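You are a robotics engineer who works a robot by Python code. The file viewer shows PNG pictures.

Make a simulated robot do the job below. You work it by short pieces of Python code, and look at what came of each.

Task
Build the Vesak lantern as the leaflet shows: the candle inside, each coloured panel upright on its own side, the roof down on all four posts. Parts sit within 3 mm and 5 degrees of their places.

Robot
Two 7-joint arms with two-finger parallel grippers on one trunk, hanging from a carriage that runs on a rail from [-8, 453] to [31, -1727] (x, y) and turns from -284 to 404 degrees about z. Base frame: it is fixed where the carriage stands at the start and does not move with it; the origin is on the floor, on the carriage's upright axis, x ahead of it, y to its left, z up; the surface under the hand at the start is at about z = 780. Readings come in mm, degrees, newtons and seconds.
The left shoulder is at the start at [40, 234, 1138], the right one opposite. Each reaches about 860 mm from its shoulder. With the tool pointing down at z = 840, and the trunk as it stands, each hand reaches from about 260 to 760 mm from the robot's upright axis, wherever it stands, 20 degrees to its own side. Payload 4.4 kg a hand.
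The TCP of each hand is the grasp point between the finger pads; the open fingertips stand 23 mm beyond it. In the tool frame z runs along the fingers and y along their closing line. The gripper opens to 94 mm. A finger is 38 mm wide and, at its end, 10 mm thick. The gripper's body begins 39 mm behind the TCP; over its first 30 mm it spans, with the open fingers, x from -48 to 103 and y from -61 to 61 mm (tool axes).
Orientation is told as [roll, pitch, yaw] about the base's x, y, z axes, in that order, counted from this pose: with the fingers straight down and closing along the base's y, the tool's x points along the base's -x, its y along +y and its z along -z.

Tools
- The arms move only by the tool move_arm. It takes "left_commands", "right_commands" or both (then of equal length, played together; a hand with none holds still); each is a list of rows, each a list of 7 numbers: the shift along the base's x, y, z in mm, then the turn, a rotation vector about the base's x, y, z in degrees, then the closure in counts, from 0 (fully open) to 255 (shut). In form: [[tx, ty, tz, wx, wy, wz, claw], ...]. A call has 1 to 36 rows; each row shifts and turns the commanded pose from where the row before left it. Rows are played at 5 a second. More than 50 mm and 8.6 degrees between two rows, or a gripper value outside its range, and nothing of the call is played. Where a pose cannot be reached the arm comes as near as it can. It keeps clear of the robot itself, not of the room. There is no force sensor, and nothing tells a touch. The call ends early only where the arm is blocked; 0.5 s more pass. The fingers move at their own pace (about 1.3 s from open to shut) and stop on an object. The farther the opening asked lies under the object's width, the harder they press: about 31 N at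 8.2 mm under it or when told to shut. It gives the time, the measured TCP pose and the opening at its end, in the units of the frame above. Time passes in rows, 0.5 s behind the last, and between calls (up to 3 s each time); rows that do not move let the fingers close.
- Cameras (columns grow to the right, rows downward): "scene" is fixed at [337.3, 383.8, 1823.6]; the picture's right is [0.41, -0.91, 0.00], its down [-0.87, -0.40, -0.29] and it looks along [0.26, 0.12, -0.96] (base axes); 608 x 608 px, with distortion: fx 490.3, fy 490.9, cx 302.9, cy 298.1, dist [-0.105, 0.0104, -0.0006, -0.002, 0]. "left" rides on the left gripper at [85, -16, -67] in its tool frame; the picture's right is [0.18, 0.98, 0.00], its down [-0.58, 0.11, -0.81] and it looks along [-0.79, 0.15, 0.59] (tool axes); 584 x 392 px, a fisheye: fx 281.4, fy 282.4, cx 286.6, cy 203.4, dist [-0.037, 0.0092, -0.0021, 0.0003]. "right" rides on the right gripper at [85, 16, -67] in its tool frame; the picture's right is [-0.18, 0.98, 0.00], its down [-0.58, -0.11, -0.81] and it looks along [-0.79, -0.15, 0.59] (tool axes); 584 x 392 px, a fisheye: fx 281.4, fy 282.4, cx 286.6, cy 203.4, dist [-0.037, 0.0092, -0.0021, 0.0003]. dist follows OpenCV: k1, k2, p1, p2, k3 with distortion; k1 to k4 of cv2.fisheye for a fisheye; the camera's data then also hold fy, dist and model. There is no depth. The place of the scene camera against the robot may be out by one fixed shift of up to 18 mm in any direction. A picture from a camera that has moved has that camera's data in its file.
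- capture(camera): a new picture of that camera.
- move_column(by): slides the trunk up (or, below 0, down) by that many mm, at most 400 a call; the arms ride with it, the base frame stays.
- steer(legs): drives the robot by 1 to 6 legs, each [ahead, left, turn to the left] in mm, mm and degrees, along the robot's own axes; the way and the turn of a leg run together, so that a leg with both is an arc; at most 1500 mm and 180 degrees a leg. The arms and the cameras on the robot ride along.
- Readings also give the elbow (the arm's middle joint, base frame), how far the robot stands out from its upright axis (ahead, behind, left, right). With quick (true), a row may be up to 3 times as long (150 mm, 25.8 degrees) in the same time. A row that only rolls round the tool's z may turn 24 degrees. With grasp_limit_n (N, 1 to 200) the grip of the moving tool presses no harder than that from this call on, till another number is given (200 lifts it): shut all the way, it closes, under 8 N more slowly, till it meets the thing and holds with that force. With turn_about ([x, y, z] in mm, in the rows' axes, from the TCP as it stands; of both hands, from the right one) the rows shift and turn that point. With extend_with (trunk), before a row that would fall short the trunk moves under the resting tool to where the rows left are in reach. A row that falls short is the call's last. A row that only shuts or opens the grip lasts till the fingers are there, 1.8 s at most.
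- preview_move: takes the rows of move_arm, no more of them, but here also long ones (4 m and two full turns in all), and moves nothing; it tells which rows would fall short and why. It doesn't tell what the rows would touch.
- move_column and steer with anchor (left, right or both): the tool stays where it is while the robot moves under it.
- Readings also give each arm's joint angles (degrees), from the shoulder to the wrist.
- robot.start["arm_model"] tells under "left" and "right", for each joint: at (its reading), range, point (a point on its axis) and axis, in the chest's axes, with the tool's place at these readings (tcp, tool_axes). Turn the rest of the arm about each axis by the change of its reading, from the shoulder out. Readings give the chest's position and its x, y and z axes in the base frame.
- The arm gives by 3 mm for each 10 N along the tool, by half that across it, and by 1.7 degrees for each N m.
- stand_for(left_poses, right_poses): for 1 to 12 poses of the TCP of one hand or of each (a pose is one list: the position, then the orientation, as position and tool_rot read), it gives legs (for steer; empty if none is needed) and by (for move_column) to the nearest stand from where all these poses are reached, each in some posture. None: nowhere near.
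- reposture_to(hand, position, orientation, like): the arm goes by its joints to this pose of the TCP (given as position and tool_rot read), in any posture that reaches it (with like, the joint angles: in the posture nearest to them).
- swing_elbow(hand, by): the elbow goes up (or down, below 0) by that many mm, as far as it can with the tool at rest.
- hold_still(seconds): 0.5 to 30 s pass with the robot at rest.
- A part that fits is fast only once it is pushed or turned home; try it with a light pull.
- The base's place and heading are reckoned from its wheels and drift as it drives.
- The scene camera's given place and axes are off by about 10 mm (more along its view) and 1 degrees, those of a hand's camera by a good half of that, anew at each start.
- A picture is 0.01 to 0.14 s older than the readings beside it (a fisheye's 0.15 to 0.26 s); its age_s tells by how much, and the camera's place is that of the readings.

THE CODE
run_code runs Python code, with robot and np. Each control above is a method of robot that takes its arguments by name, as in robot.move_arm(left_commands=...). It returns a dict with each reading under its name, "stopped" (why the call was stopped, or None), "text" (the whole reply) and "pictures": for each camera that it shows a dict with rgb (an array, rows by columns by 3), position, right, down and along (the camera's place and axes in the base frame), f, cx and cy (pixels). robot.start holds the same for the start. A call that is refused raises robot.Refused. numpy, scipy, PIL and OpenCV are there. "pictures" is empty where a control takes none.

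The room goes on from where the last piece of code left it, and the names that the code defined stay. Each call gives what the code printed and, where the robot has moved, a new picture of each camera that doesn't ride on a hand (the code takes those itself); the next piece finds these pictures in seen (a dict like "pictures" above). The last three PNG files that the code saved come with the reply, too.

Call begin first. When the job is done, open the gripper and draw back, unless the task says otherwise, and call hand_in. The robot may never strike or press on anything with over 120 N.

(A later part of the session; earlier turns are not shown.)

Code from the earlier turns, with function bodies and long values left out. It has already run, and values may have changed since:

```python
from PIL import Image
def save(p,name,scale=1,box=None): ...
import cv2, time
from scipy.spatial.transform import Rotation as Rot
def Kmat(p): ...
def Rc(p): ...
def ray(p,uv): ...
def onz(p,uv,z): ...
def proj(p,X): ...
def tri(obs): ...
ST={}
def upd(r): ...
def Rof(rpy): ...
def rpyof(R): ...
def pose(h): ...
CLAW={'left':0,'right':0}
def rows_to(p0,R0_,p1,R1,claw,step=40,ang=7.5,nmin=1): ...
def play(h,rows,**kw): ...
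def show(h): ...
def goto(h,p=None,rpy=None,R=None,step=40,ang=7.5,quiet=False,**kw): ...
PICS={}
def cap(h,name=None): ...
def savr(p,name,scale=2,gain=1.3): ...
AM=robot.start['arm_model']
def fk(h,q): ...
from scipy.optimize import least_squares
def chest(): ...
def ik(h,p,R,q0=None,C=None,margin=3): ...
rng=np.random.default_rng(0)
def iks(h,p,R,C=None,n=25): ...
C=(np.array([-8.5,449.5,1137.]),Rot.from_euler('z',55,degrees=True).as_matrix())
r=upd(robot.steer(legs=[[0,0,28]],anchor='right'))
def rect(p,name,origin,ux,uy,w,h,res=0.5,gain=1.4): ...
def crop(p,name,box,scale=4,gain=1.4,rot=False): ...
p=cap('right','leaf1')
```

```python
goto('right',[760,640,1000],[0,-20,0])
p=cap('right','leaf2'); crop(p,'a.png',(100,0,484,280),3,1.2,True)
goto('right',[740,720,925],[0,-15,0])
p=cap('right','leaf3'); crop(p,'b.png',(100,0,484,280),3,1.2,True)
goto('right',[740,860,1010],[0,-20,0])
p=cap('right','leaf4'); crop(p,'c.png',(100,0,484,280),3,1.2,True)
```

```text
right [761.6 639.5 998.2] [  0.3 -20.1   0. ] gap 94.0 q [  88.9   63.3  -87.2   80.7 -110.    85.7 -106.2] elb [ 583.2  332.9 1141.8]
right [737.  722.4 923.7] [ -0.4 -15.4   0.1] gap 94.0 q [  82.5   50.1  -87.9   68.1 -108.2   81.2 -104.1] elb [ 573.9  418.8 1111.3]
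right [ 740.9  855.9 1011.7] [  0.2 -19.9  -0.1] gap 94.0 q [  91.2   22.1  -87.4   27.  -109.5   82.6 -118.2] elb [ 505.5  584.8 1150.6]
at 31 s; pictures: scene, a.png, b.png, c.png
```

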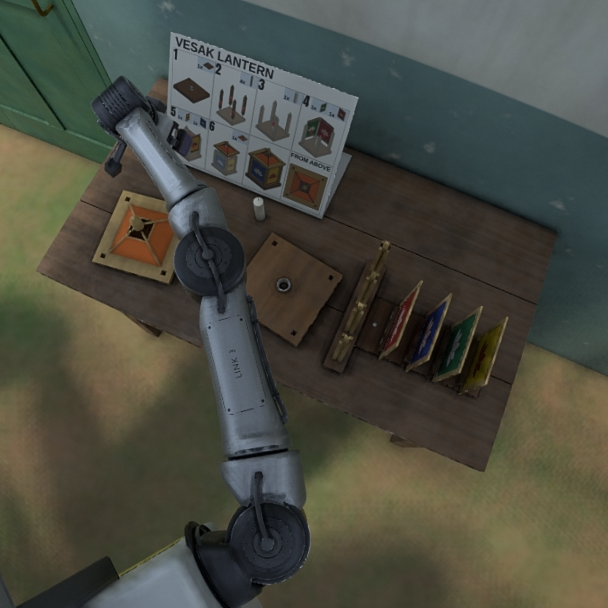

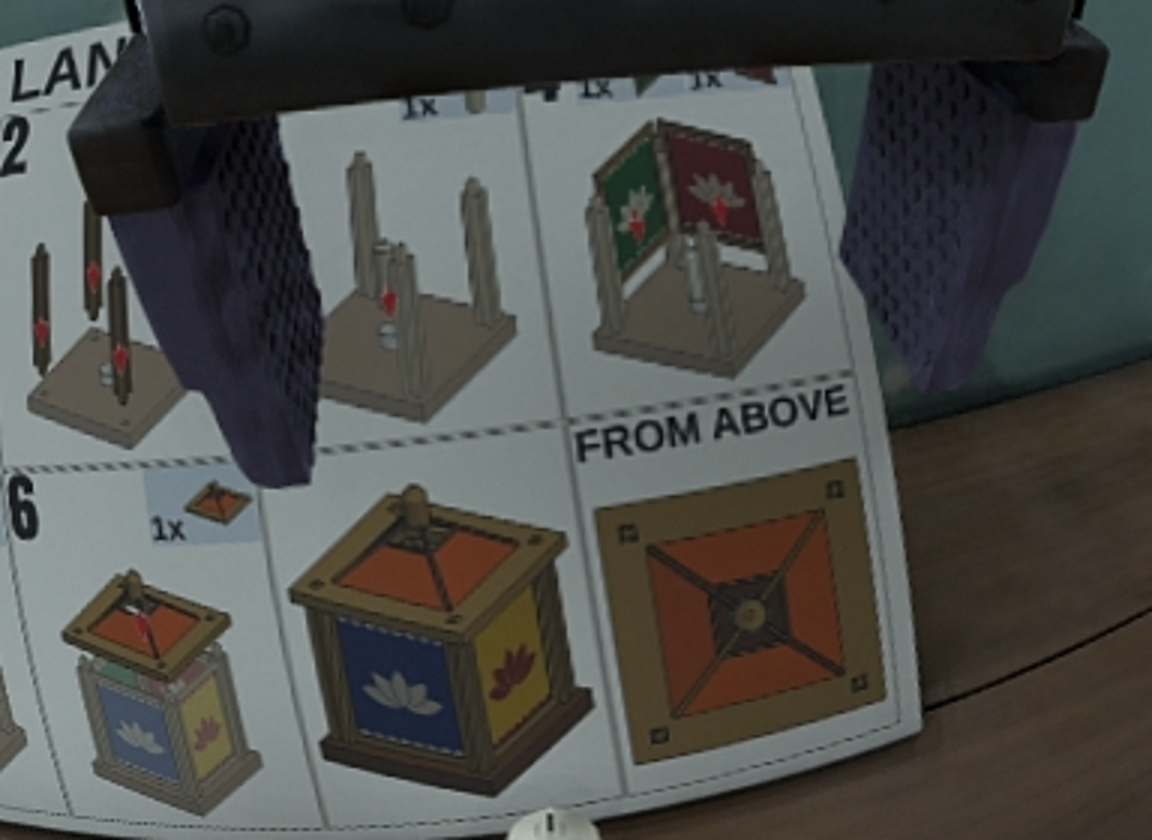

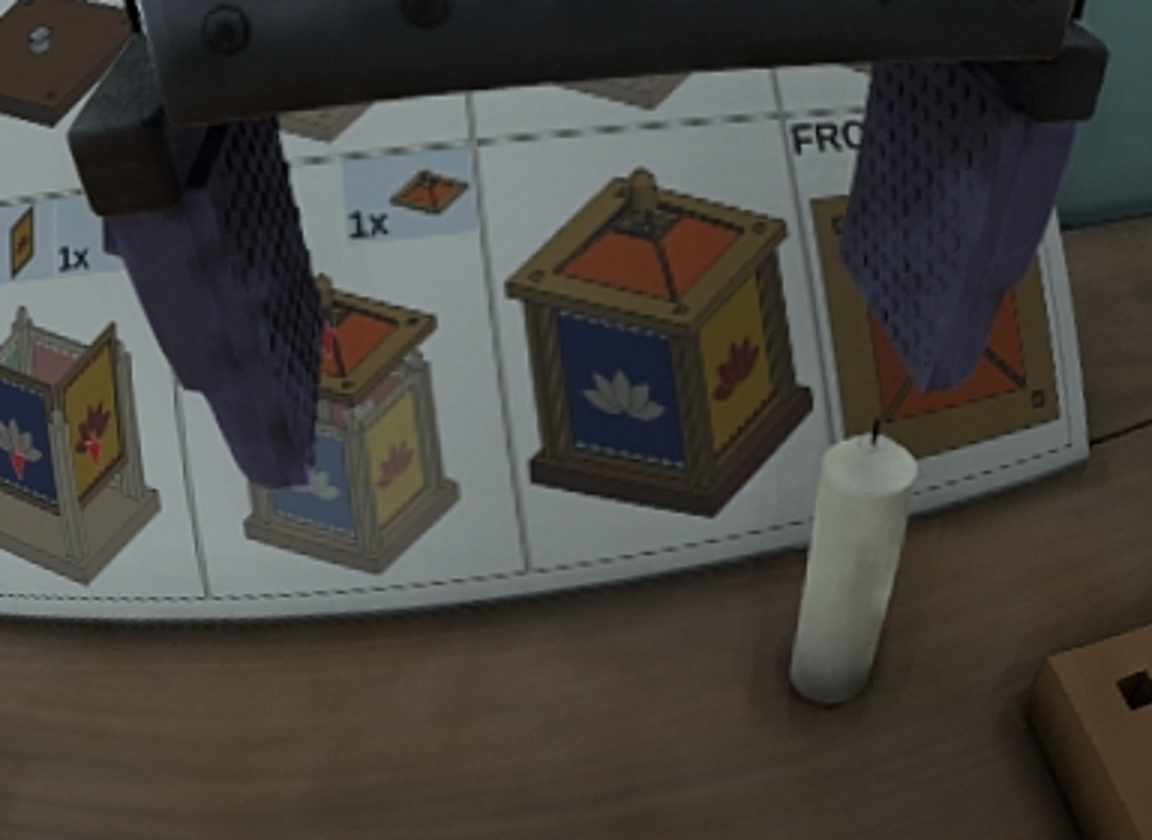

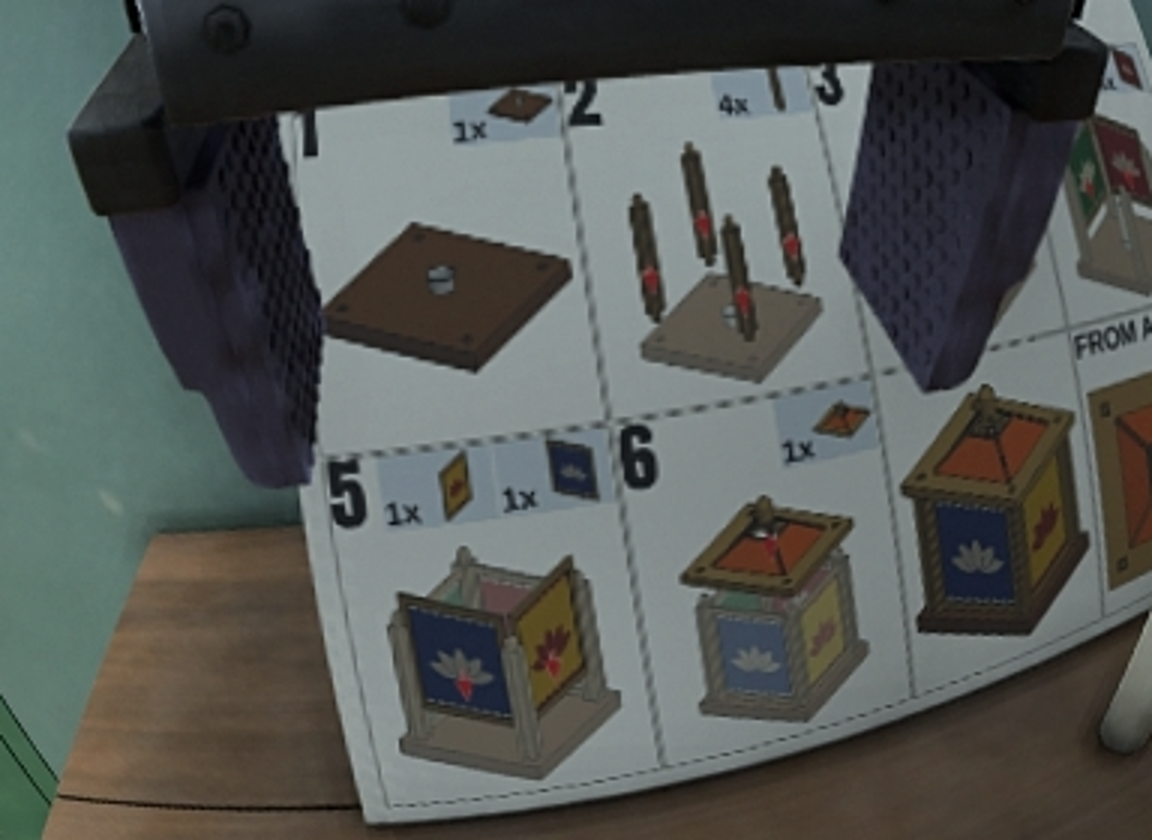

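```python
def camtool(p):
    return p['tR'].T@(np.array(p['position'])-p['tp']), p['tR'].T@Rc(p)
for n in ['leaf1','leaf2','leaf3','leaf4']:
    t,Rt=camtool(PICS[n]); print(t,np.round(Rot.from_matrix(Rt).as_rotvec(degrees=True),2).tolist())
CT={'right':camtool(PICS['leaf1']),'left':camtool(cap('left'))}
def viewpose(h,target,rpy,dist,uv=(286,110)):
    t,Rt=CT[h]; R=Rof(rpy)
    q=dict(PICS['leaf1']); q.update(position=np.zeros(3),right=Rt[:,0],down=Rt[:,1],along=Rt[:,2])
    d=R@ray(q,uv)[0]
    return np.array(target)-dist*d-R@t
BC=np.array([635,555,800.])
V=[([0,25,0],260,(286,110)),([0,0,0],280,(286,110)),([0,20,-45],270,(286,120)),([0,20,-90],260,(286,110)),([0,0,-90],280,(286,110)),([0,25,-135],270,(286,110)),([0,25,-180],270,(286,110))]
for rpy,d,uv in V:
    P=viewpose('right',BC,rpy,d,uv); q,e,el=ik('right',P,Rof(rpy)); print(rpy,P,q,round(e,1),el)
goto('right',[640,640,1040],[0,0,0])
goto('right',viewpose('right',BC,[0,25,0],270),[0,25,0])
p=cap('right','b0'); crop(p,'a.png',(0,0,584,300),2,1.2,True)
```

```text
[ 83.4  16.1 -67.7] [-38.87, -46.91, 92.23]
[ 83.6  15.4 -67.6] [-38.76, -46.78, 92.29]
[ 83.4  15.7 -67.6] [-38.94, -46.64, 92.26]
[ 82.9  15.1 -67.4] [-38.69, -46.7, 92.34]
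[0, 25, 0] [640.  567.  958.4] [  83.3   73.2  -87.5   88.5  -68.2   94.1 -108.6] 0.0 [ 575.   269.3 1128.8]
[0, 0, 0] [561.3 569.1 962.1] [ 87.1  77.6 -90.1 118.2 -91.9  87.7 -83.3] 0.0 [ 568.3  242.5 1138. ]
[0, 20, -45] [630.8 579.7 965.2] [ 85.5  79.3 -89.   99.9 -74.   76.6 -60.9] 0.0 [ 564.8  231.5 1136.3]
[0, 20, -90] [647.  563.9 958.2] [ 85.4  84.9 -90.5 107.3 -87.5  65.7 -12.7] 0.0 [ 551.3  197.  1138.2]
[0, 0, -90] [649.1 628.7 962.1] [ 85.6  67.2 -87.2  94.8 -91.8  88.8  -6.4] 0.0 [ 581.8  308.7 1131.7]
[0, 25, -135] [641.9 543.4 968.2] [  86.1   89.   -91.   118.8 -109.9   67.3   45.2] 0.0 [ 539.7  173.4 1140.5]
[0, 25, -180] [631.7 541.9 968.2] [  79.7   81.8  -83.7  120.5 -118.2   89.6   95.4] 0.0 [ 558.8  215.4 1131.9]
right [ 642.   638.4 1040.6] [ 0.1  0.2 -0.4] gap 94.0 q [ 89.   65.2 -79.2  94.3 -89.5 100.  -94.6] elb [ 580.5  323.4 1147.3]
right [636.3 570.7 968.4] [ 0.  25.1  0.2] gap 94.0 q [  78.    72.9  -78.4   89.1  -69.6   97.8 -106.7] elb [ 572.3  268.7 1114.3]
at 35 s; pictures: scene, a.png
```

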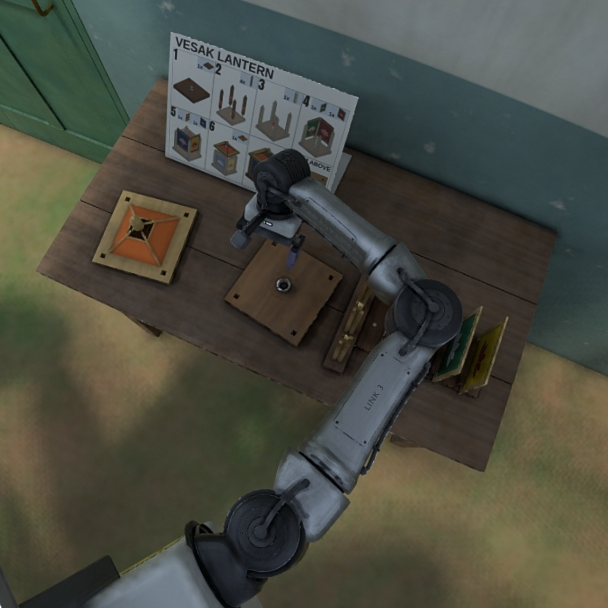

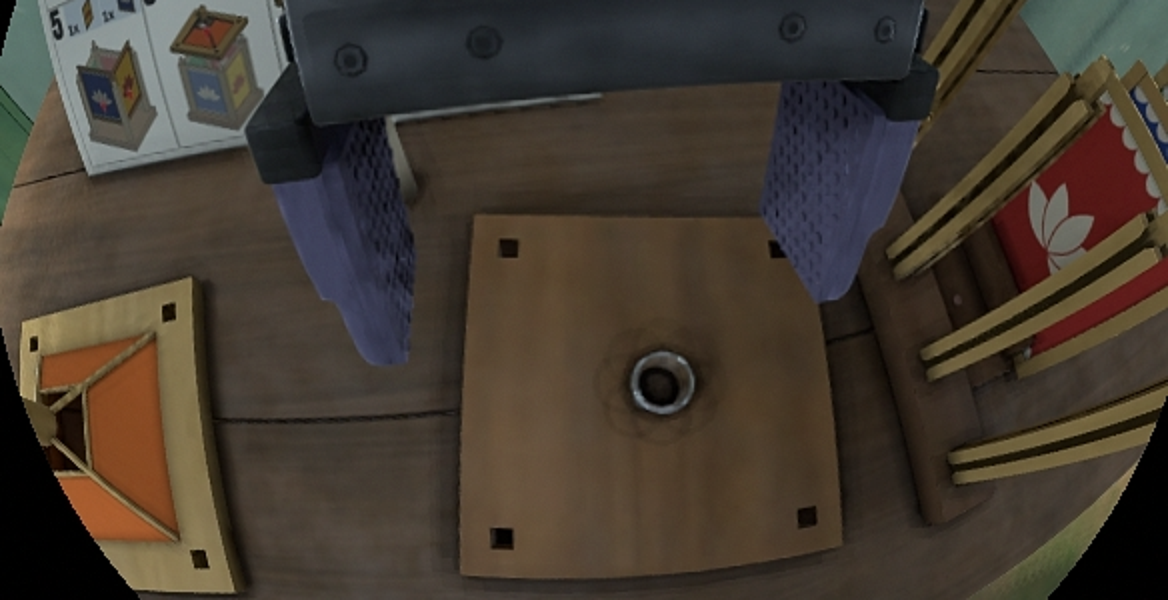

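```python
np.set_printoptions(precision=2,suppress=True,linewidth=170)
def camTCP(p,h):
    t,Rt=CT[h]; R=Rc(p)@Rt.T; return np.array(p['position'])-R@t, rpyof(R)
r=robot.capture(camera='right'); print(r['text'], r['taken'])
for i in range(3):
    upd(robot.hold_still(seconds=0.5)); show('right'); p=cap('right'); print('   ',camTCP(p,'right'),camtool(p)[0])
for d in [5,-5,5,-5,1,1,1,1,-4]:
    play('right',[[d,0,0,0,0,0,0]]); show('right'); p=cap('right'); print('   ',camTCP(p,'right'),camtool(p)[0], ST['chest position'])
```

```text
taken 
right [636.4 570.6 968.4] [-0.1 24.9  0.1] gap 94.0 q [  78.1   72.9  -78.4   89.1  -69.7   97.8 -106.6] elb [ 572.3  268.7 1114.3]
    (array([636.17, 570.81, 968.11]), array([-0.05, 25.05,  0.17])) [ 83.37  16.16 -67.61]
right [636.4 570.7 968.5] [-0.1 24.9  0.1] gap 94.0 q [  78.1   72.9  -78.4   89.2  -69.7   97.8 -106.6] elb [ 572.3  268.7 1114.3]
    (array([636.1 , 570.82, 968.23]), array([-0.05, 25.03,  0.18])) [ 83.47  16.06 -67.56]
right [636.4 570.7 968.4] [-0.1 24.9  0.1] gap 94.0 q [  78.1   72.9  -78.4   89.1  -69.7   97.8 -106.6] elb [ 572.3  268.7 1114.3]
    (array([636.1 , 570.82, 968.13]), array([-0.05, 25.03,  0.18])) [ 83.47  16.06 -67.56]
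right [644.8 570.3 969.5] [-0.1 24.9  0. ] gap 94.0 q [  78.2   72.5  -78.2   87.8  -69.9   98.4 -107.4] elb [ 575.4  272.  1115.6]
    (array([642.87, 571.18, 970.85]), array([ 0.01, 24.99,  0.17])) [ 85.71  16.68 -68.29] [-7.9, 449.5, 1138.4]
right [637.2 569.5 968.7] [-0.1 24.9  0.1] gap 94.0 q [  78.    73.   -78.2   89.3  -69.7   97.9 -106.5] elb [ 576.5  269.2 1117.2]
    (array([636.33, 570.72, 968.98]), array([-0.1 , 24.98,  0.27])) [ 84.31  17.17 -67.73] [-8.1, 449.3, 1138.4]
right [642.6 569.9 967.9] [-0.1 24.9  0. ] gap 94.0 q [  78.    72.6  -78.1   87.9  -69.9   98.3 -107.3] elb [ 571.2  276.3 1114.8]
    (array([640.89, 569.67, 968.81]), array([-0.13, 25.08,  0.01])) [ 85.18  15.88 -68.09] [-7.9, 449.4, 1138.4]
right [637.2 570.4 969.2] [-0.1 24.9  0.1] gap 94.0 q [  77.9   72.9  -78.    89.1  -69.8   98.  -106.6] elb [ 575.8  272.3 1113.8]
    (array([637.48, 570.66, 968.76]), array([-0.03, 24.99,  0.21])) [ 82.93  16.16 -67.59] [-8.0, 449.4, 1138.4]
right [638.5 567.8 969.6] [-0.1 24.9  0. ] gap 94.0 q [  77.9   72.9  -78.    88.8  -69.8   98.1 -106.9] elb [ 575.8  272.3 1113.8]
    (array([639.78, 568.22, 968.93]), array([-0.03, 25.02,  0.05])) [ 81.87  16.38 -67.86] [-8.0, 449.4, 1138.4]
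right [640.1 570.  968.6] [-0.1 24.9  0. ] gap 94.0 q [  77.9   72.8  -78.    88.5  -69.8   98.2 -107. ] elb [ 574.   268.8 1115.3]
    (array([640.02, 569.88, 968.76]), array([-0.08, 25.12,  0.06])) [ 83.34  15.88 -68.17] [-8.0, 449.4, 1138.4]
right [642.8 569.2 968.9] [-0.1 24.9  0. ] gap 94.0 q [  77.9   72.8  -78.    88.2  -69.9   98.3 -107.2] elb [ 574.   268.8 1115.3]
    (array([640.65, 569.28, 968.29]), array([ 0.02, 25.05,  0.16])) [ 85.    15.88 -66.52] [-7.9, 449.4, 1138.4]
right [641.9 567.9 968.5] [-0.1 24.9  0.1] gap 94.0 q [  77.9   72.8  -78.    88.2  -69.9   98.3 -107.3] elb [ 572.3  271.8 1112.6]
    (array([641.96, 567.47, 969.14]), array([ 0.02, 24.99,  0.15])) [ 83.57  15.46 -68.51] [-8.0, 449.4, 1138.4]
right [638.3 568.1 968.3] [-0.1 24.9  0.1] gap 94.0 q [  77.8   73.   -77.9   89.   -69.8   98.1 -106.7] elb [ 574.   270.3 1115.2]
    (array([638.01, 569.59, 968.63]), array([ 0.08, 24.99,  0.33])) [ 83.81  17.16 -68.07] [-8.1, 449.4, 1138.4]
at 41 s; pictures: scene
```

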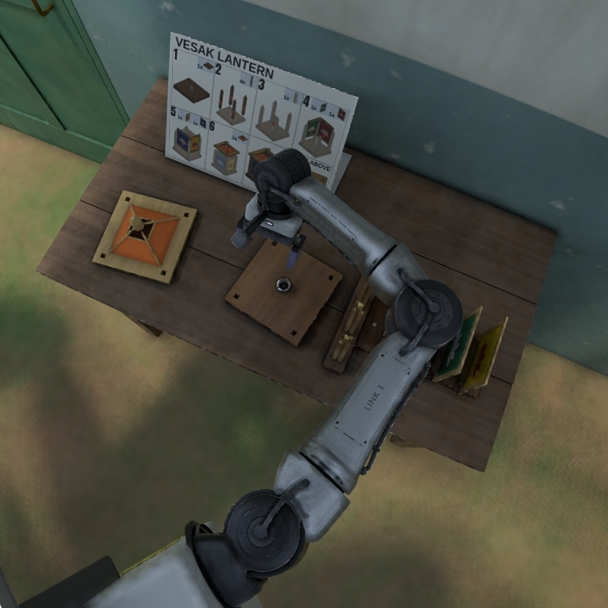

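```python
CMD={'right':(np.array([637.3,569.6,968.6]),Rof([0,25,0.1])),'left':pose('left')}
LOG=[]
def fkw(h):
    cp,cR=chest(); a,b,_=fk(h,ST[h+'_joint angles']); return cR@a+cp,cR@b
def mv(h,p=None,rpy=None,R=None,step=40,ang=7.5,quiet=False,via=(),tail=0,**kw):
    p0,R0_=CMD[h]; rows=[]
    p=p0.copy() if p is None else np.array(p,float)
    if R is None: R=R0_ if rpy is None else Rof(rpy)
    for vp,vR in list(via)+[(p,R)]:
        vR=R0_ if vR is None else vR
        rows+=rows_to(p0,R0_,vp,vR,CLAW[h],step,ang); p0,R0_=np.array(vp,float),vR
    rows+=[[0,0,0,0,0,0,CLAW[h]]]*tail
    r=play(h,rows,**kw)
    CMD[h]=(p,R)
    mp,mR=pose(h); e=mp-p; ea=Rot.from_matrix(mR@R.T).as_rotvec(degrees=True)
    LOG.append((h,p,R,mp,mR,fkw(h),list(ST[h+'_joint angles']),ST['chest position']))
    bad=r['stopped'] or np.linalg.norm(e)>7 or np.linalg.norm(ea)>2
    if bad: print('!!!',r['text'])
    if not quiet or bad: print(h,'cmd',p,rpyof(R),'err',e,ea,'fkerr',fkw(h)[0]-p,'gap',ST[h+'_finger_gap'],'elbz',ST[h+'_elbow'][2])
    if bad: raise RuntimeError('move off')
    return r
def cap(h,name=None):
    p=dict(robot.capture(camera=h)['pictures'][h])
    if h!='scene':
        p['tp'],p['tR']=pose(h); p['gap']=ST[h+'_finger_gap']; p['cmd']=CMD[h]; p['fk']=fkw(h); p['q']=list(ST[h+'_joint angles']); p['chest']=chest()
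    p['cam']=h
    if name: PICS[name]=p
    return p
V=[([0,25,0],290),([0,12,10],300),([0,0,-10],310),([0,20,-40],300),([0,25,-70],300),([0,22,-100],290),([0,5,-100],320),([0,25,-140],310),([0,22,-190],310)]
for i,(rpy,d) in enumerate(V):
    mv('right',viewpose('right',BC,rpy,d,(286,105)),rpy,tail=2); cap('right','c%d'%i)
def sheet(names,out,box=(100,0,484,260),cols=3,scale=1):
    ims=[crop(PICS[n],None,box,scale,1.3) for n in names]; w,h=ims[0].size
    S=Image.new('RGB',(w*cols,h*((len(ims)+cols-1)//cols)))
    for i,im in enumerate(ims): S.paste(im,(w*(i%cols),h*(i//cols)))
    S.save(out)
sheet(['c%d'%i for i in range(9)],'a.png')
```

```text
right cmd [640.18 569.43 988.68] [ 0. 25.  0.] err [ 1.62 -0.63 -0.48] [-0.09 -0.1   0.04] fkerr [ 1.19 -0.53  0.57] gap 94.0 elbz 1120.0
right cmd [591.92 563.12 994.27] [-0. 12. 10.] err [ 1.28 -2.02 -0.17] [-0.06 -0.21  0.22] fkerr [ 2.25 -1.2   0.39] gap 94.0 elbz 1126.2
right cmd [553.2  586.21 989.81] [  0.   0. -10.] err [1.3  1.19 0.59] [ 0.03 -0.41  0.4 ] fkerr [1.94 1.04 2.36] gap 94.0 elbz 1125.5
right cmd [634.54 575.59 998.09] [  0.  20. -40.] err [1.16 1.11 0.51] [-0.19 -0.23 -0.  ] fkerr [0.88 0.82 1.07] gap 94.0 elbz 1125.8
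right cmd [650.82 556.79 998.52] [  0.  25. -70.] err [1.08 0.81 0.68] [-0.06 -0.12  0.26] fkerr [1.52 0.37 1.74] gap 94.0 elbz 1132.6
right cmd [650.03 557.13 988.7 ] [   0.   22. -100.] err [ 0.87 -0.03  1.5 ] [-0.03 -0.18 -0.17] fkerr [0.76 0.39 2.05] gap 94.0 elbz 1137.0
right cmd [ 665.14  624.66 1005.33] [   0.    5. -100.] err [-0.14 -0.36 -1.33] [0.02 0.1  0.21] fkerr [ 0.28 -0.32 -0.7 ] gap 94.0 elbz 1127.3
right cmd [ 643.87  540.86 1008.36] [   0.   25. -140.] err [ 1.23  1.34 -0.06] [0.14 0.25 0.03] fkerr [ 0.29  0.61 -1.32] gap 94.0 elbz 1140.5
right cmd [ 640.62  537.22 1008.2 ] [  0.  22. 170.] err [ 0.88 -0.72  0.4 ] [0.13 0.18 0.24] fkerr [-0.14 -0.76 -1.43] gap 94.0 elbz 1127.9
at 54 s; pictures: scene, a.png
```

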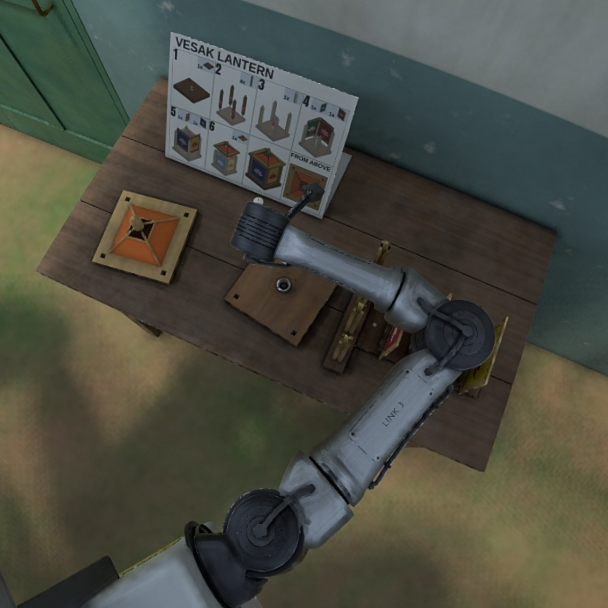

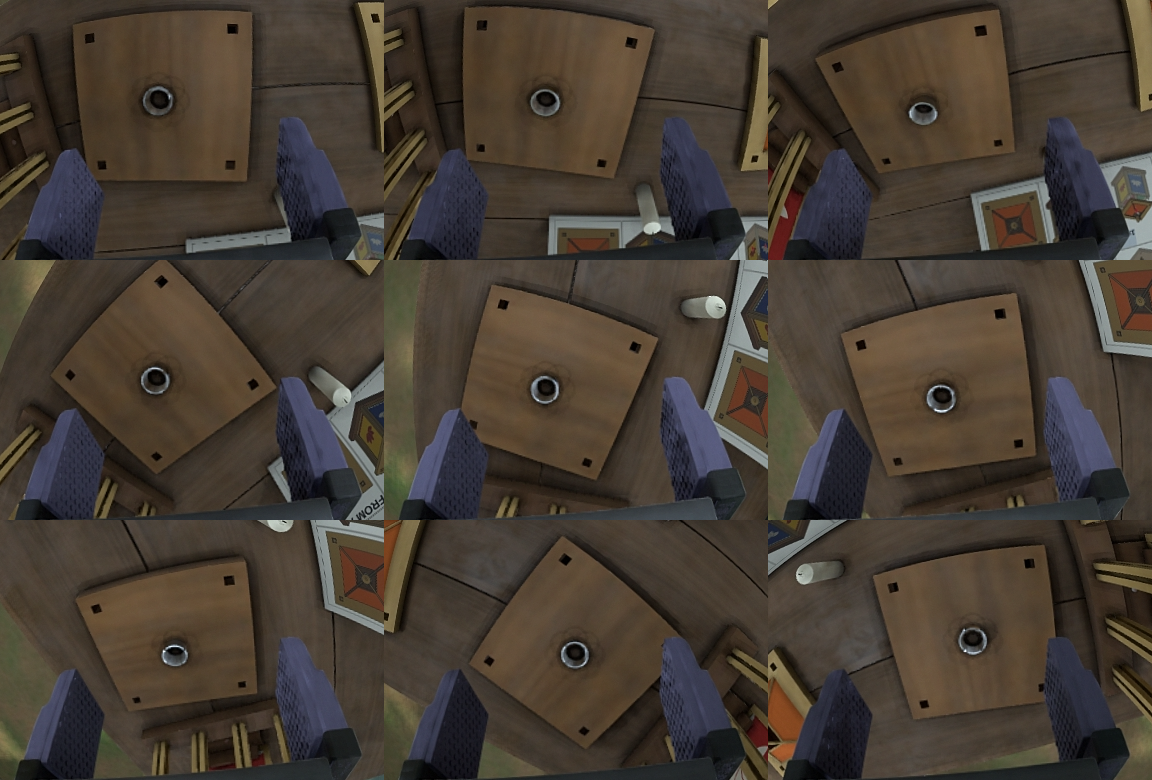

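```python
from scipy import ndimage as ndi
def Rz(a): return Rot.from_euler('z',a,degrees=True).as_matrix()
def withcam(p,pos,R):
    q=dict(p); q.update(position=np.array(pos),right=R[:,0],down=R[:,1],along=R[:,2]); return q
def camfrom(p,tp,tR,ct=None):
    t,Rt=ct or CT[p['cam']]; return withcam(p,tp+tR@t,tR@Rt)
def gray(p): return np.asarray(p['rgb']).astype(np.float32).mean(2)
def samp(p,X,img=None):
    X=np.array(X); uv=proj(p,X.reshape(-1,3)); img=gray(p) if img is None else img
    return ndi.map_coordinates(img,[uv[:,1],uv[:,0]],order=1,mode='constant',cval=np.nan).reshape(X.shape[:-1])
def findhole(p,X,yaw,rad=14,res=0.25):
    Rb=Rz(yaw); X=np.array(X,float)
    for it in range(2):
        a=np.arange(-rad,rad+1e-6,res); A,B=np.meshgrid(a,a,indexing='ij')
        g=samp(p,X+A[...,None]*Rb[:,0]+B[...,None]*Rb[:,1],np.asarray(p['rgb'])[...,0].astype(np.float32))
        if np.isnan(g).any(): return None
        bg=np.median(g); 
        sm=ndi.gaussian_filter(g,2); i=np.unravel_index(np.argmin(ndi.uniform_filter(g,30)),g.shape)
        lab,_=ndi.label(sm<0.62*bg); 
        if lab[i]==0: return None
        m=ndi.binary_fill_holes(lab==lab[i]); area=m.sum()*res*res
        c=np.array([A[m].mean(),B[m].mean()]); X=X+Rb[:,:2]@c; rad=10
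    return X,area
BASE=dict(c=np.array([633.,556,800]),yaw=-8.5,s=76.)
SG=[(1,1),(1,-1),(-1,-1),(-1,1)]
def holes(B): return np.array([B['c']+Rz(B['yaw'])@np.array([a*B['s'],b*B['s'],0]) for a,b in SG])
OBS=[]
for i in range(9):
    p=PICS['c%d'%i]; o=[]
    for j,H in enumerate(holes(BASE)):
        f=findhole(p,H,BASE['yaw'])
        print(i,j,None if f is None else (f[0][:2],round(f[1])),end=' ')
        if f is not None and 80<f[1]<160 and (i,j) not in[(4,2),(7,1),(8,2)]: OBS.append(('c%d'%i,j,proj(p,f[0])[0]))
    print()
```

```text
0 0 None 0 1 None 0 2 None 0 3 None 
1 0 None 1 1 None 1 2 None 1 3 None 
2 0 None 2 1 None 2 2 None 2 3 None 
3 0 None 3 1 None 3 2 None 3 3 None 
4 0 None 4 1 None 4 2 None 4 3 None 
5 0 None 5 1 None 5 2 None 5 3 None 
6 0 (array([706.94, 620.26]), 37) 6 1 None 6 2 None 6 3 (array([568.94, 640.38]), 39) 
7 0 None 7 1 (array([701.38, 469.42]), 77) 7 2 (array([531.39, 476.03]), 106) 7 3 None 
8 0 None 8 1 (array([680.67, 457.51]), 106) 8 2 (array([536.77, 480.3 ]), 68) 8 3 None
at 54 s; pictures: none, as the robot has not moved
```

```python
def topview(p,c,z,half=130,res=0.66,gain=1.4):
    # image: right = -y, up = +x
    return rect(p,None,[c[0]+half,c[1]+half,z],[0,-1,0],[-1,0,0],2*half,2*half,res,gain)
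def tile(ims,out,cols=3):
    h,w=ims[0].shape[:2]; S=Image.new('RGB',(w*cols,h*((len(ims)+cols-1)//cols)))
    for i,im in enumerate(ims): S.paste(Image.fromarray(im),(w*(i%cols),h*(i//cols)))
    S.save(out)
tile([topview(PICS['c%d'%i],[630,560],800) for i in range(9)],'a.png')
```

```text
at 54 s; pictures: a.png
```

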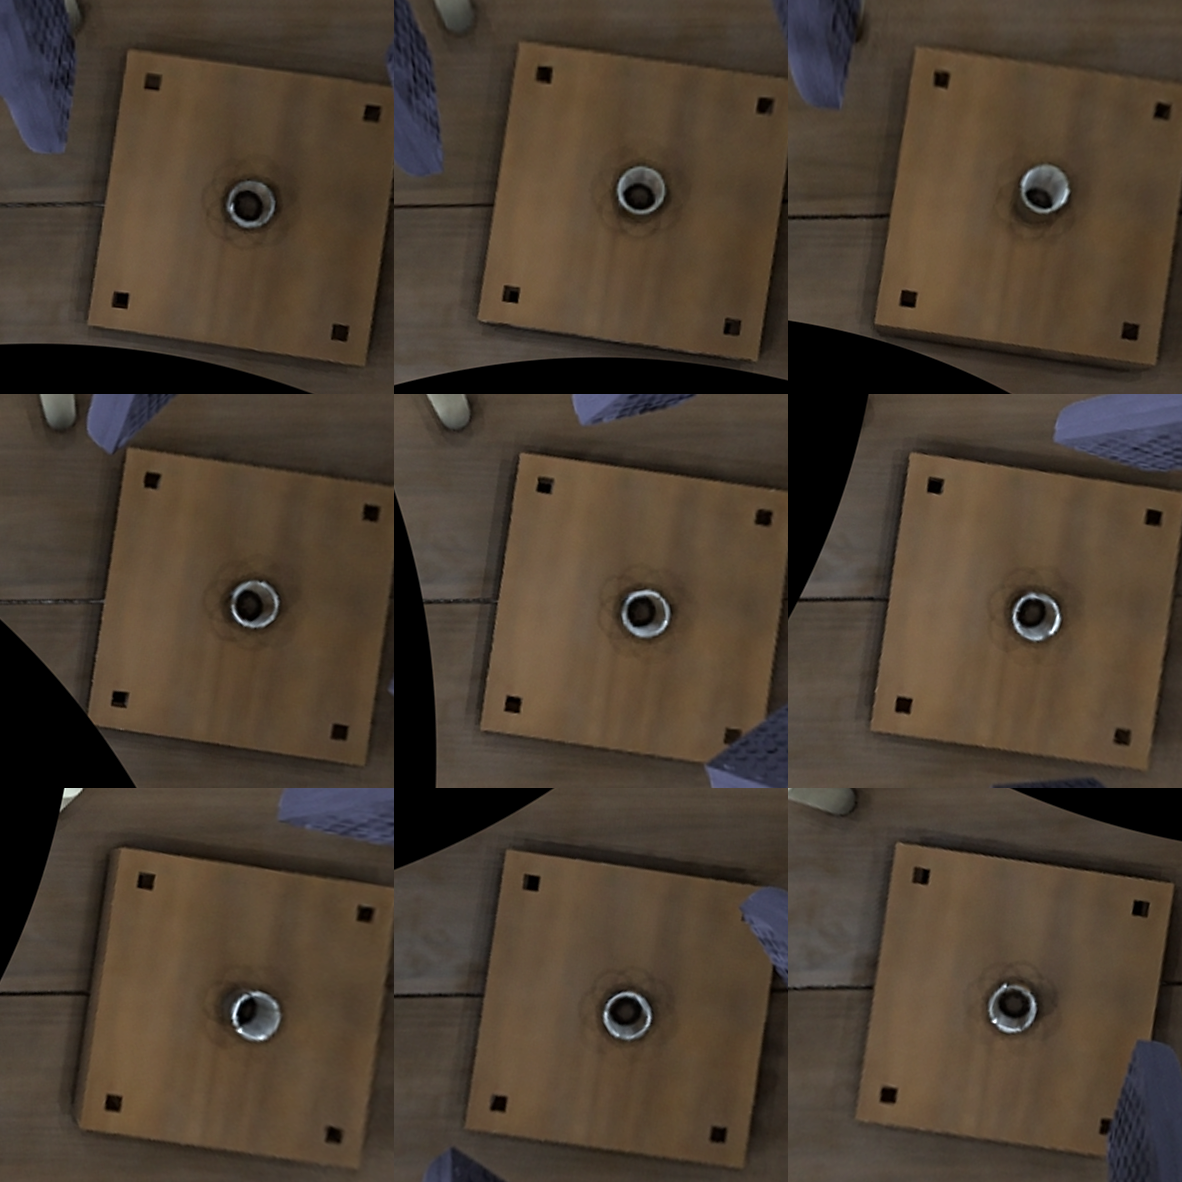

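```python
BASE=dict(c=np.array([621.,532,800]),yaw=-8.3,s=73.)
OBS=[]
for i in range(9):
    p=PICS['c%d'%i]
    for j,H in enumerate(holes(BASE)):
        f=findhole(p,H,BASE['yaw'],rad=17)
        print(i,j,None if f is None else (f[0][:2],round(f[1])),end=' ')
        if f is not None and 80<f[1]<160 and (i,j) not in[(4,2),(8,2)]: OBS.append(('c%d'%i,j,proj(p,f[0])[0]))
    print()
CT0=dict(CT)
CT0['right']=(np.mean([camtool(PICS['c%d'%i])[0] for i in range(9)],0),Rot.from_matrix([camtool(PICS['c%d'%i])[1] for i in range(9)]).mean().as_matrix())
print(CT0['right'])
def toolpose(p,mode):
    if mode=='cmd': return p['cmd']
    if mode=='read': return p['tp'],p['tR']
    if mode=='fk': return p['fk']
    t,Rt=CT0[p['cam']]; R=Rc(p)@Rt.T; cpos=np.array(p['position'])-R@t
    if mode=='cam': return cpos,R
    if mode=='avg': return (cpos+p['tp'])/2,Rot.from_matrix([R,p['tR']]).mean().as_matrix()
for mode in ['cmd','read','fk','cam','avg']:
    def f(x):
        ct=(CT0['right'][0]+x[:3],Rot.from_rotvec(x[3:6],degrees=True).as_matrix()@CT0['right'][1])
        H=holes(dict(c=x[6:9],yaw=x[9],s=x[10]))
        return np.concatenate([proj(camfrom(PICS[n],*toolpose(PICS[n],mode),ct),H[j])[0]-uv for n,j,uv in OBS])
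    o=least_squares(f,np.r_[np.zeros(6),BASE['c'],BASE['yaw'],73]); print(mode,o.x,'rms',np.sqrt(np.mean(o.fun**2)))
```

```text
0 0 (array([706.02, 589.6 ]), 97) 0 1 (array([685.37, 444.62]), 107) 0 2 (array([540.67, 465.88]), 109) 0 3 (array([562.12, 610.77]), 106) 
1 0 (array([711.23, 591.11]), 101) 1 1 (array([690.56, 445.48]), 100) 1 2 (array([544.37, 467.11]), 109) 1 3 (array([565.91, 613.06]), 110) 
2 0 (array([707.92, 589.02]), 95) 2 1 (array([686.76, 443.23]), 97) 2 2 (array([541.4 , 464.39]), 111) 2 3 (array([562.95, 610.91]), 111) 
3 0 (array([703.35, 590.1 ]), 98) 3 1 (array([681.7 , 445.29]), 103) 3 2 (array([537.12, 466.08]), 101) 3 3 None 
4 0 (array([699.94, 590.82]), 99) 4 1 (array([678.61, 446.19]), 102) 4 2 (array([534.79, 467.57]), 31) 4 3 (array([555.34, 611.77]), 107) 
5 0 (array([699.84, 593.19]), 101) 5 1 (array([678.6 , 449.02]), 101) 5 2 (array([533.93, 469.65]), 99) 5 3 (array([554.92, 614.06]), 106) 
6 0 (array([698.73, 594.08]), 107) 6 1 (array([676.96, 449.23]), 98) 6 2 (array([531.15, 469.94]), 100) 6 3 (array([552.26, 615.52]), 108) 
7 0 (array([697.77, 599.6 ]), 103) 7 1 (array([699.68, 460.03]), 41) 7 2 (array([531.42, 476.17]), 103) 7 3 (array([551.96, 621.15]), 103) 
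8 0 (array([702.21, 602.39]), 104) 8 1 (array([680.67, 457.52]), 104) 8 2 (array([536.82, 480.6 ]), 54) 8 3 (array([557.55, 623.99]), 107) 
(array([ 84.49,  16.4 , -68.01]), array([[-0.18, -0.58, -0.79],
       [ 0.98, -0.11, -0.15],
       [-0.  , -0.81,  0.59]]))
cmd [ 19.08   0.23 -14.63  -0.4   -0.65  -1.64 618.33 532.03 799.76  -7.2   78.34] rms 0.8428626118997409
read [ 19.84   3.79 -16.48  -0.42  -0.64  -0.72 619.46 532.62 801.33  -7.93  78.62] rms 0.6081139806997441
fk [ 17.49   3.77 -13.45  -0.6   -0.67  -0.18 619.37 533.47 803.73  -8.4   77.19] rms 0.6620190842176203
cam [ 38.89   6.06 -45.23  -0.02  -0.51  -1.82 619.46 529.82 802.68  -6.72  86.64] rms 0.6285612963473178
avg [ 21.34   3.71 -19.76  -0.27  -0.54  -1.15 620.1  532.23 801.9   -7.45  79.33] rms 0.5025753435147456
at 54 s; pictures: none, as the robot has not moved
```

```python
mv('right',[640,560,1040],[0,22,-100],quiet=True)
W=[([660,560,1150],[0,22,-90]),([560,640,1100],[0,15,-90]),([700,700,1060],[0,5,-100]),([620,730,960],[0,-15,-90]),([600,640,930],[0,-5,-60]),([620,560,905],[0,22,0]),([520,560,930],[0,-10,0]),([470,600,1000],[0,-15,-10]),([560,720,1080],[0,15,0]),([640,720,1150],[0,25,0]),([600,420,1090],[25,15,0]),([600,680,1020],[-25,15,0])]
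for P,rpy in W:
    q,e,el=ik('right',P,Rof(rpy),q0=[88,70,-88,100,-88,88,-95-rpy[2]]); print(P,q,round(e,1),el)
```

```text
[660, 560, 1150] [100.74  80.83 -75.94  99.32 -78.72  92.6  -12.74] 0.0 [ 558.47  219.55 1164.63]
[560, 640, 1100] [ 97.97  70.81 -80.12 111.89 -83.05  90.25   8.28] 0.0 [ 576.17  283.97 1166.87]
[700, 700, 1060] [ 96.06  55.43 -86.21  73.52 -88.67  94.43  -5.61] 0.0 [ 580.71  385.39 1167.7 ]
[620, 730, 960] [ 89.76  45.71 -93.65  76.4  -90.12 101.23  -3.33] 0.0 [ 570.26  449.37 1137.31]
[600, 640, 930] [ 85.4   64.45 -91.89 101.81 -95.41  88.99 -26.28] 0.0 [ 582.08  327.02 1124.24]
[620, 560, 905] [  79.3    74.89  -90.43   94.05  -72.24   85.57 -107.27] 0.0 [ 570.66  258.16 1116.52]
[520, 560, 930] [  83.12   77.33  -92.08  129.79 -106.27   87.54  -70.44] 0.0 [ 567.17  243.81 1125.87]
[470, 600, 1000] [ 91.91  65.85 -89.07 133.15 -98.67 101.64 -47.88] 0.0 [ 581.71  318.39 1147.04]
[560, 720, 1080] [ 96.14  53.07 -83.68  87.93 -71.39 100.58 -85.63] 0.0 [ 578.81  400.47 1170.63]
[640, 720, 1150] [ 105.05   46.3   -90.23   58.7   -61.42  112.   -103.12] 0.0 [ 565.87  437.72 1213.44]
[600, 420, 1090] [  99.84  105.64  -81.82  113.05  -62.07   89.77 -109.15] 0.0 [ 473.85   86.58 1132.65]
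[600, 680, 1020] [ 100.64   48.39 -104.26   77.46  -70.01  112.    -97.6 ] 0.0 [ 572.76  428.68 1183.03]
at 57 s; pictures: scene
```

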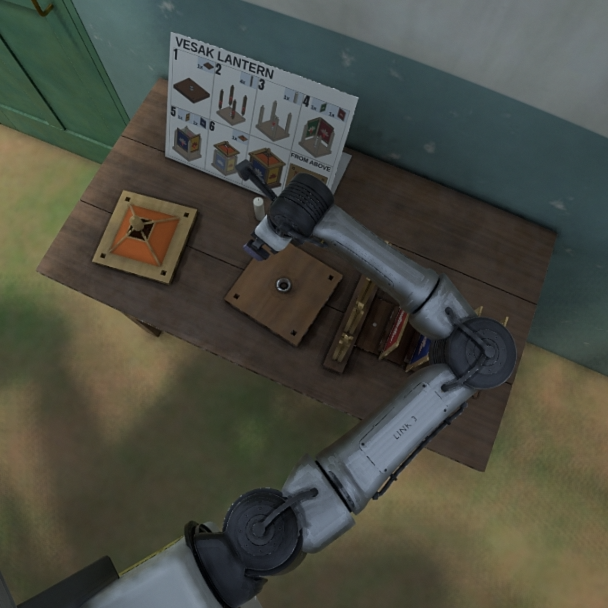

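```python
for i,(P,rpy) in enumerate(W):
    mv('right',P,rpy,tail=2); cap('right','c%d'%(9+i))
sheet(['c%d'%i for i in range(9,21)],'a.png',box=(0,0,584,270),cols=2)
```

```text
right cmd [ 660.  560. 1150.] [ -0.  22. -90.] err [ 1.4  0.1 -1.1] [-0.  -0.   0.3] fkerr [ 0.21  0.26 -2.04] gap 94.0 elbz 1149.8
right cmd [ 560.  640. 1100.] [  0.  15. -90.] err [ 1.6  0.5 -1.4] [0.2 0.  0.2] fkerr [ 2.27  0.45 -1.43] gap 94.0 elbz 1136.6
right cmd [ 700.  700. 1060.] [   0.    5. -100.] err [2.4 0.9 0.1] [0.05 0.29 0.13] fkerr [2.64 1.47 0.  ] gap 94.0 elbz 1126.4
right cmd [620. 730. 960.] [  0. -15. -90.] err [1.3 2.1 0.9] [ 0.    0.29 -0.08] fkerr [1.57 1.67 0.6 ] gap 94.0 elbz 1115.6
right cmd [600. 640. 930.] [  0.  -5. -60.] err [ 2.9 -1.2  0.7] [-0.09 -0.05  0.2 ] fkerr [ 1.89 -0.32  0.79] gap 94.0 elbz 1106.8
right cmd [620. 560. 905.] [ 0. 22.  0.] err [ 2.5  1.9 -0.3] [0.09 0.   0.26] fkerr [ 2.11  0.59 -0.08] gap 94.0 elbz 1104.9
right cmd [520. 560. 930.] [  0. -10.   0.] err [ 1.5  0.3 -1.3] [ 0.  -0.2  0. ] fkerr [ 0.44  0.18 -0.92] gap 94.0 elbz 1111.6
right cmd [ 470.  600. 1000.] [  0. -15. -10.] err [ 1.7  0.7 -2.3] [-0.13 -0.18  0.37] fkerr [ 1.06  1.75 -3.71] gap 94.0 elbz 1124.4
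right cmd [ 560.  720. 1080.] [ 0. 15.  0.] err [ 1.8  0.7 -0.2] [-0.19 -0.    0.15] fkerr [ 1.36  1.27 -0.95] gap 94.0 elbz 1141.3
right cmd [ 640.  720. 1150.] [ 0. 25.  0.] err [ 2.3  0.2 -0.6] [ 0.  -0.4  0.2] fkerr [ 4.35 -0.52 -1.14] gap 94.0 elbz 1208.9
right cmd [ 600.  420. 1090.] [25. 15.  0.] err [3.  0.1 1.2] [ 0.1  -0.3   0.07] fkerr [ 2.3   0.34 -0.6 ] gap 94.0 elbz 1125.5
right cmd [ 600.  680. 1020.] [-25.  15.  -0.] err [ 2.7 -0.5  0. ] [-0.19 -0.1  -0.05] fkerr [ 0.98 -0.43  0.51] gap 94.0 elbz 1187.7
at 77 s; pictures: scene, a.png
```

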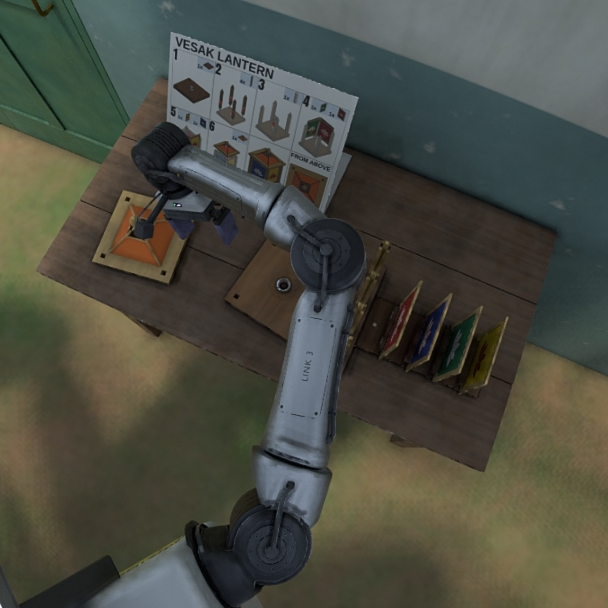

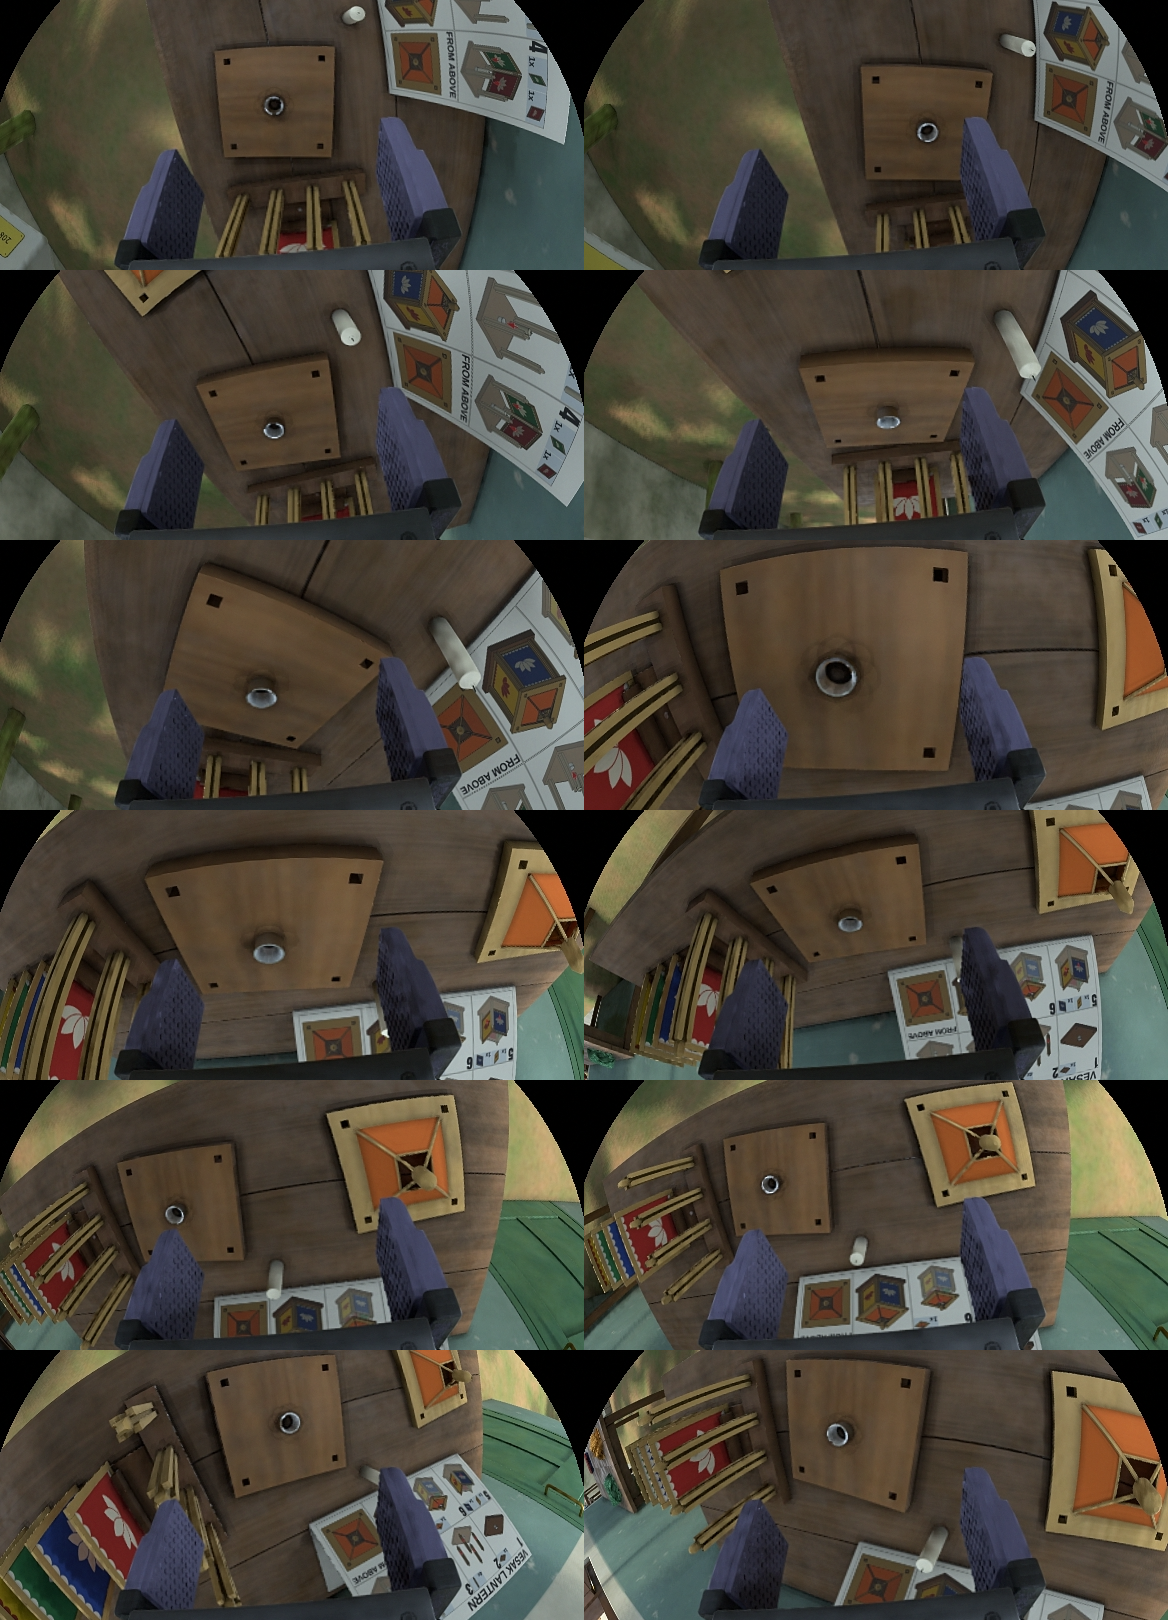

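```python
E=np.array([l[3]-l[1] for l in LOG]); print(E.mean(0),E.std(0))
EA=np.array([Rot.from_matrix(l[4]@l[2].T).as_rotvec(degrees=True) for l in LOG]); print(EA.mean(0),EA.std(0))
def infinger(uv,h='right'):
    u,v=uv
    return v>245 or v<5 or (110<u<212 and v>143) or (370<u<468 and v>112)
ROOF=dict(c=np.array([600.,885,792]),yaw=8.5,s=74.)
def detect(names,CTx,rad=16):
    O=[]
    for n in names:
        p=PICS[n]; p=camfrom(p,*toolpose(p,'avg'),CTx)
        for k,B in enumerate([BASE,ROOF]):
            for j,H in enumerate(holes(B)):
                if infinger(proj(p,H)[0]): continue
                f=findhole(p,H,B['yaw'],rad=rad)
                if f is not None and 75<f[1]<170: O.append((n,k,j,proj(p,f[0])[0],f[1],f[0]))
    return O
NM=['c%d'%i for i in range(21)]
OBS=detect(NM,CT0['right'])
print([(o[0],o[2],round(o[4]),o[5][:2]) for o in OBS if o[1]==1]); print(len(OBS))
tile([topview(PICS[n],[605,885],792) for n in ['c17','c18','c20']],'a.png')
```

```text
[ 1.72  0.31 -0.13] [0.82 0.96 0.92]
[-0.02 -0.07  0.15] [0.11 0.2  0.15]
[('c0', 2, 114, array([545.46, 782.15])), ('c0', 3, 126, array([527.92, 949.2 ])), ('c1', 1, 113, array([691.91, 805.4 ])), ('c1', 2, 118, array([547.77, 785.  ])), ('c1', 3, 149, array([505.82, 938.33])), ('c2', 1, 114, array([689.9 , 805.41])), ('c7', 2, 121, array([533.7, 795.3])), ('c7', 3, 119, array([511.03, 942.81])), ('c8', 0, 105, array([662.21, 966.02])), ('c8', 1, 113, array([683.9 , 819.06])), ('c11', 2, 116, array([534.33, 789.71])), ('c14', 2, 111, array([543.02, 813.1 ])), ('c15', 1, 109, array([693.49, 806.53])), ('c15', 2, 161, array([518.83, 803.18])), ('c16', 1, 109, array([692.61, 807.05])), ('c17', 2, 114, array([544.04, 785.46])), ('c17', 3, 120, array([522.57, 930.34])), ('c18', 0, 106, array([668.13, 953.54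])), ('c18', 1, 111, array([690.13, 808.21])), ('c18', 2, 114, array([544.33, 786.7 ])), ('c18', 3, 111, array([522.92, 932.12])), ('c20', 1, 120, array([692.76, 808.52])), ('c20', 2, 120, array([546.71, 787.33]))]
98
at 77 s; pictures: a.png
```

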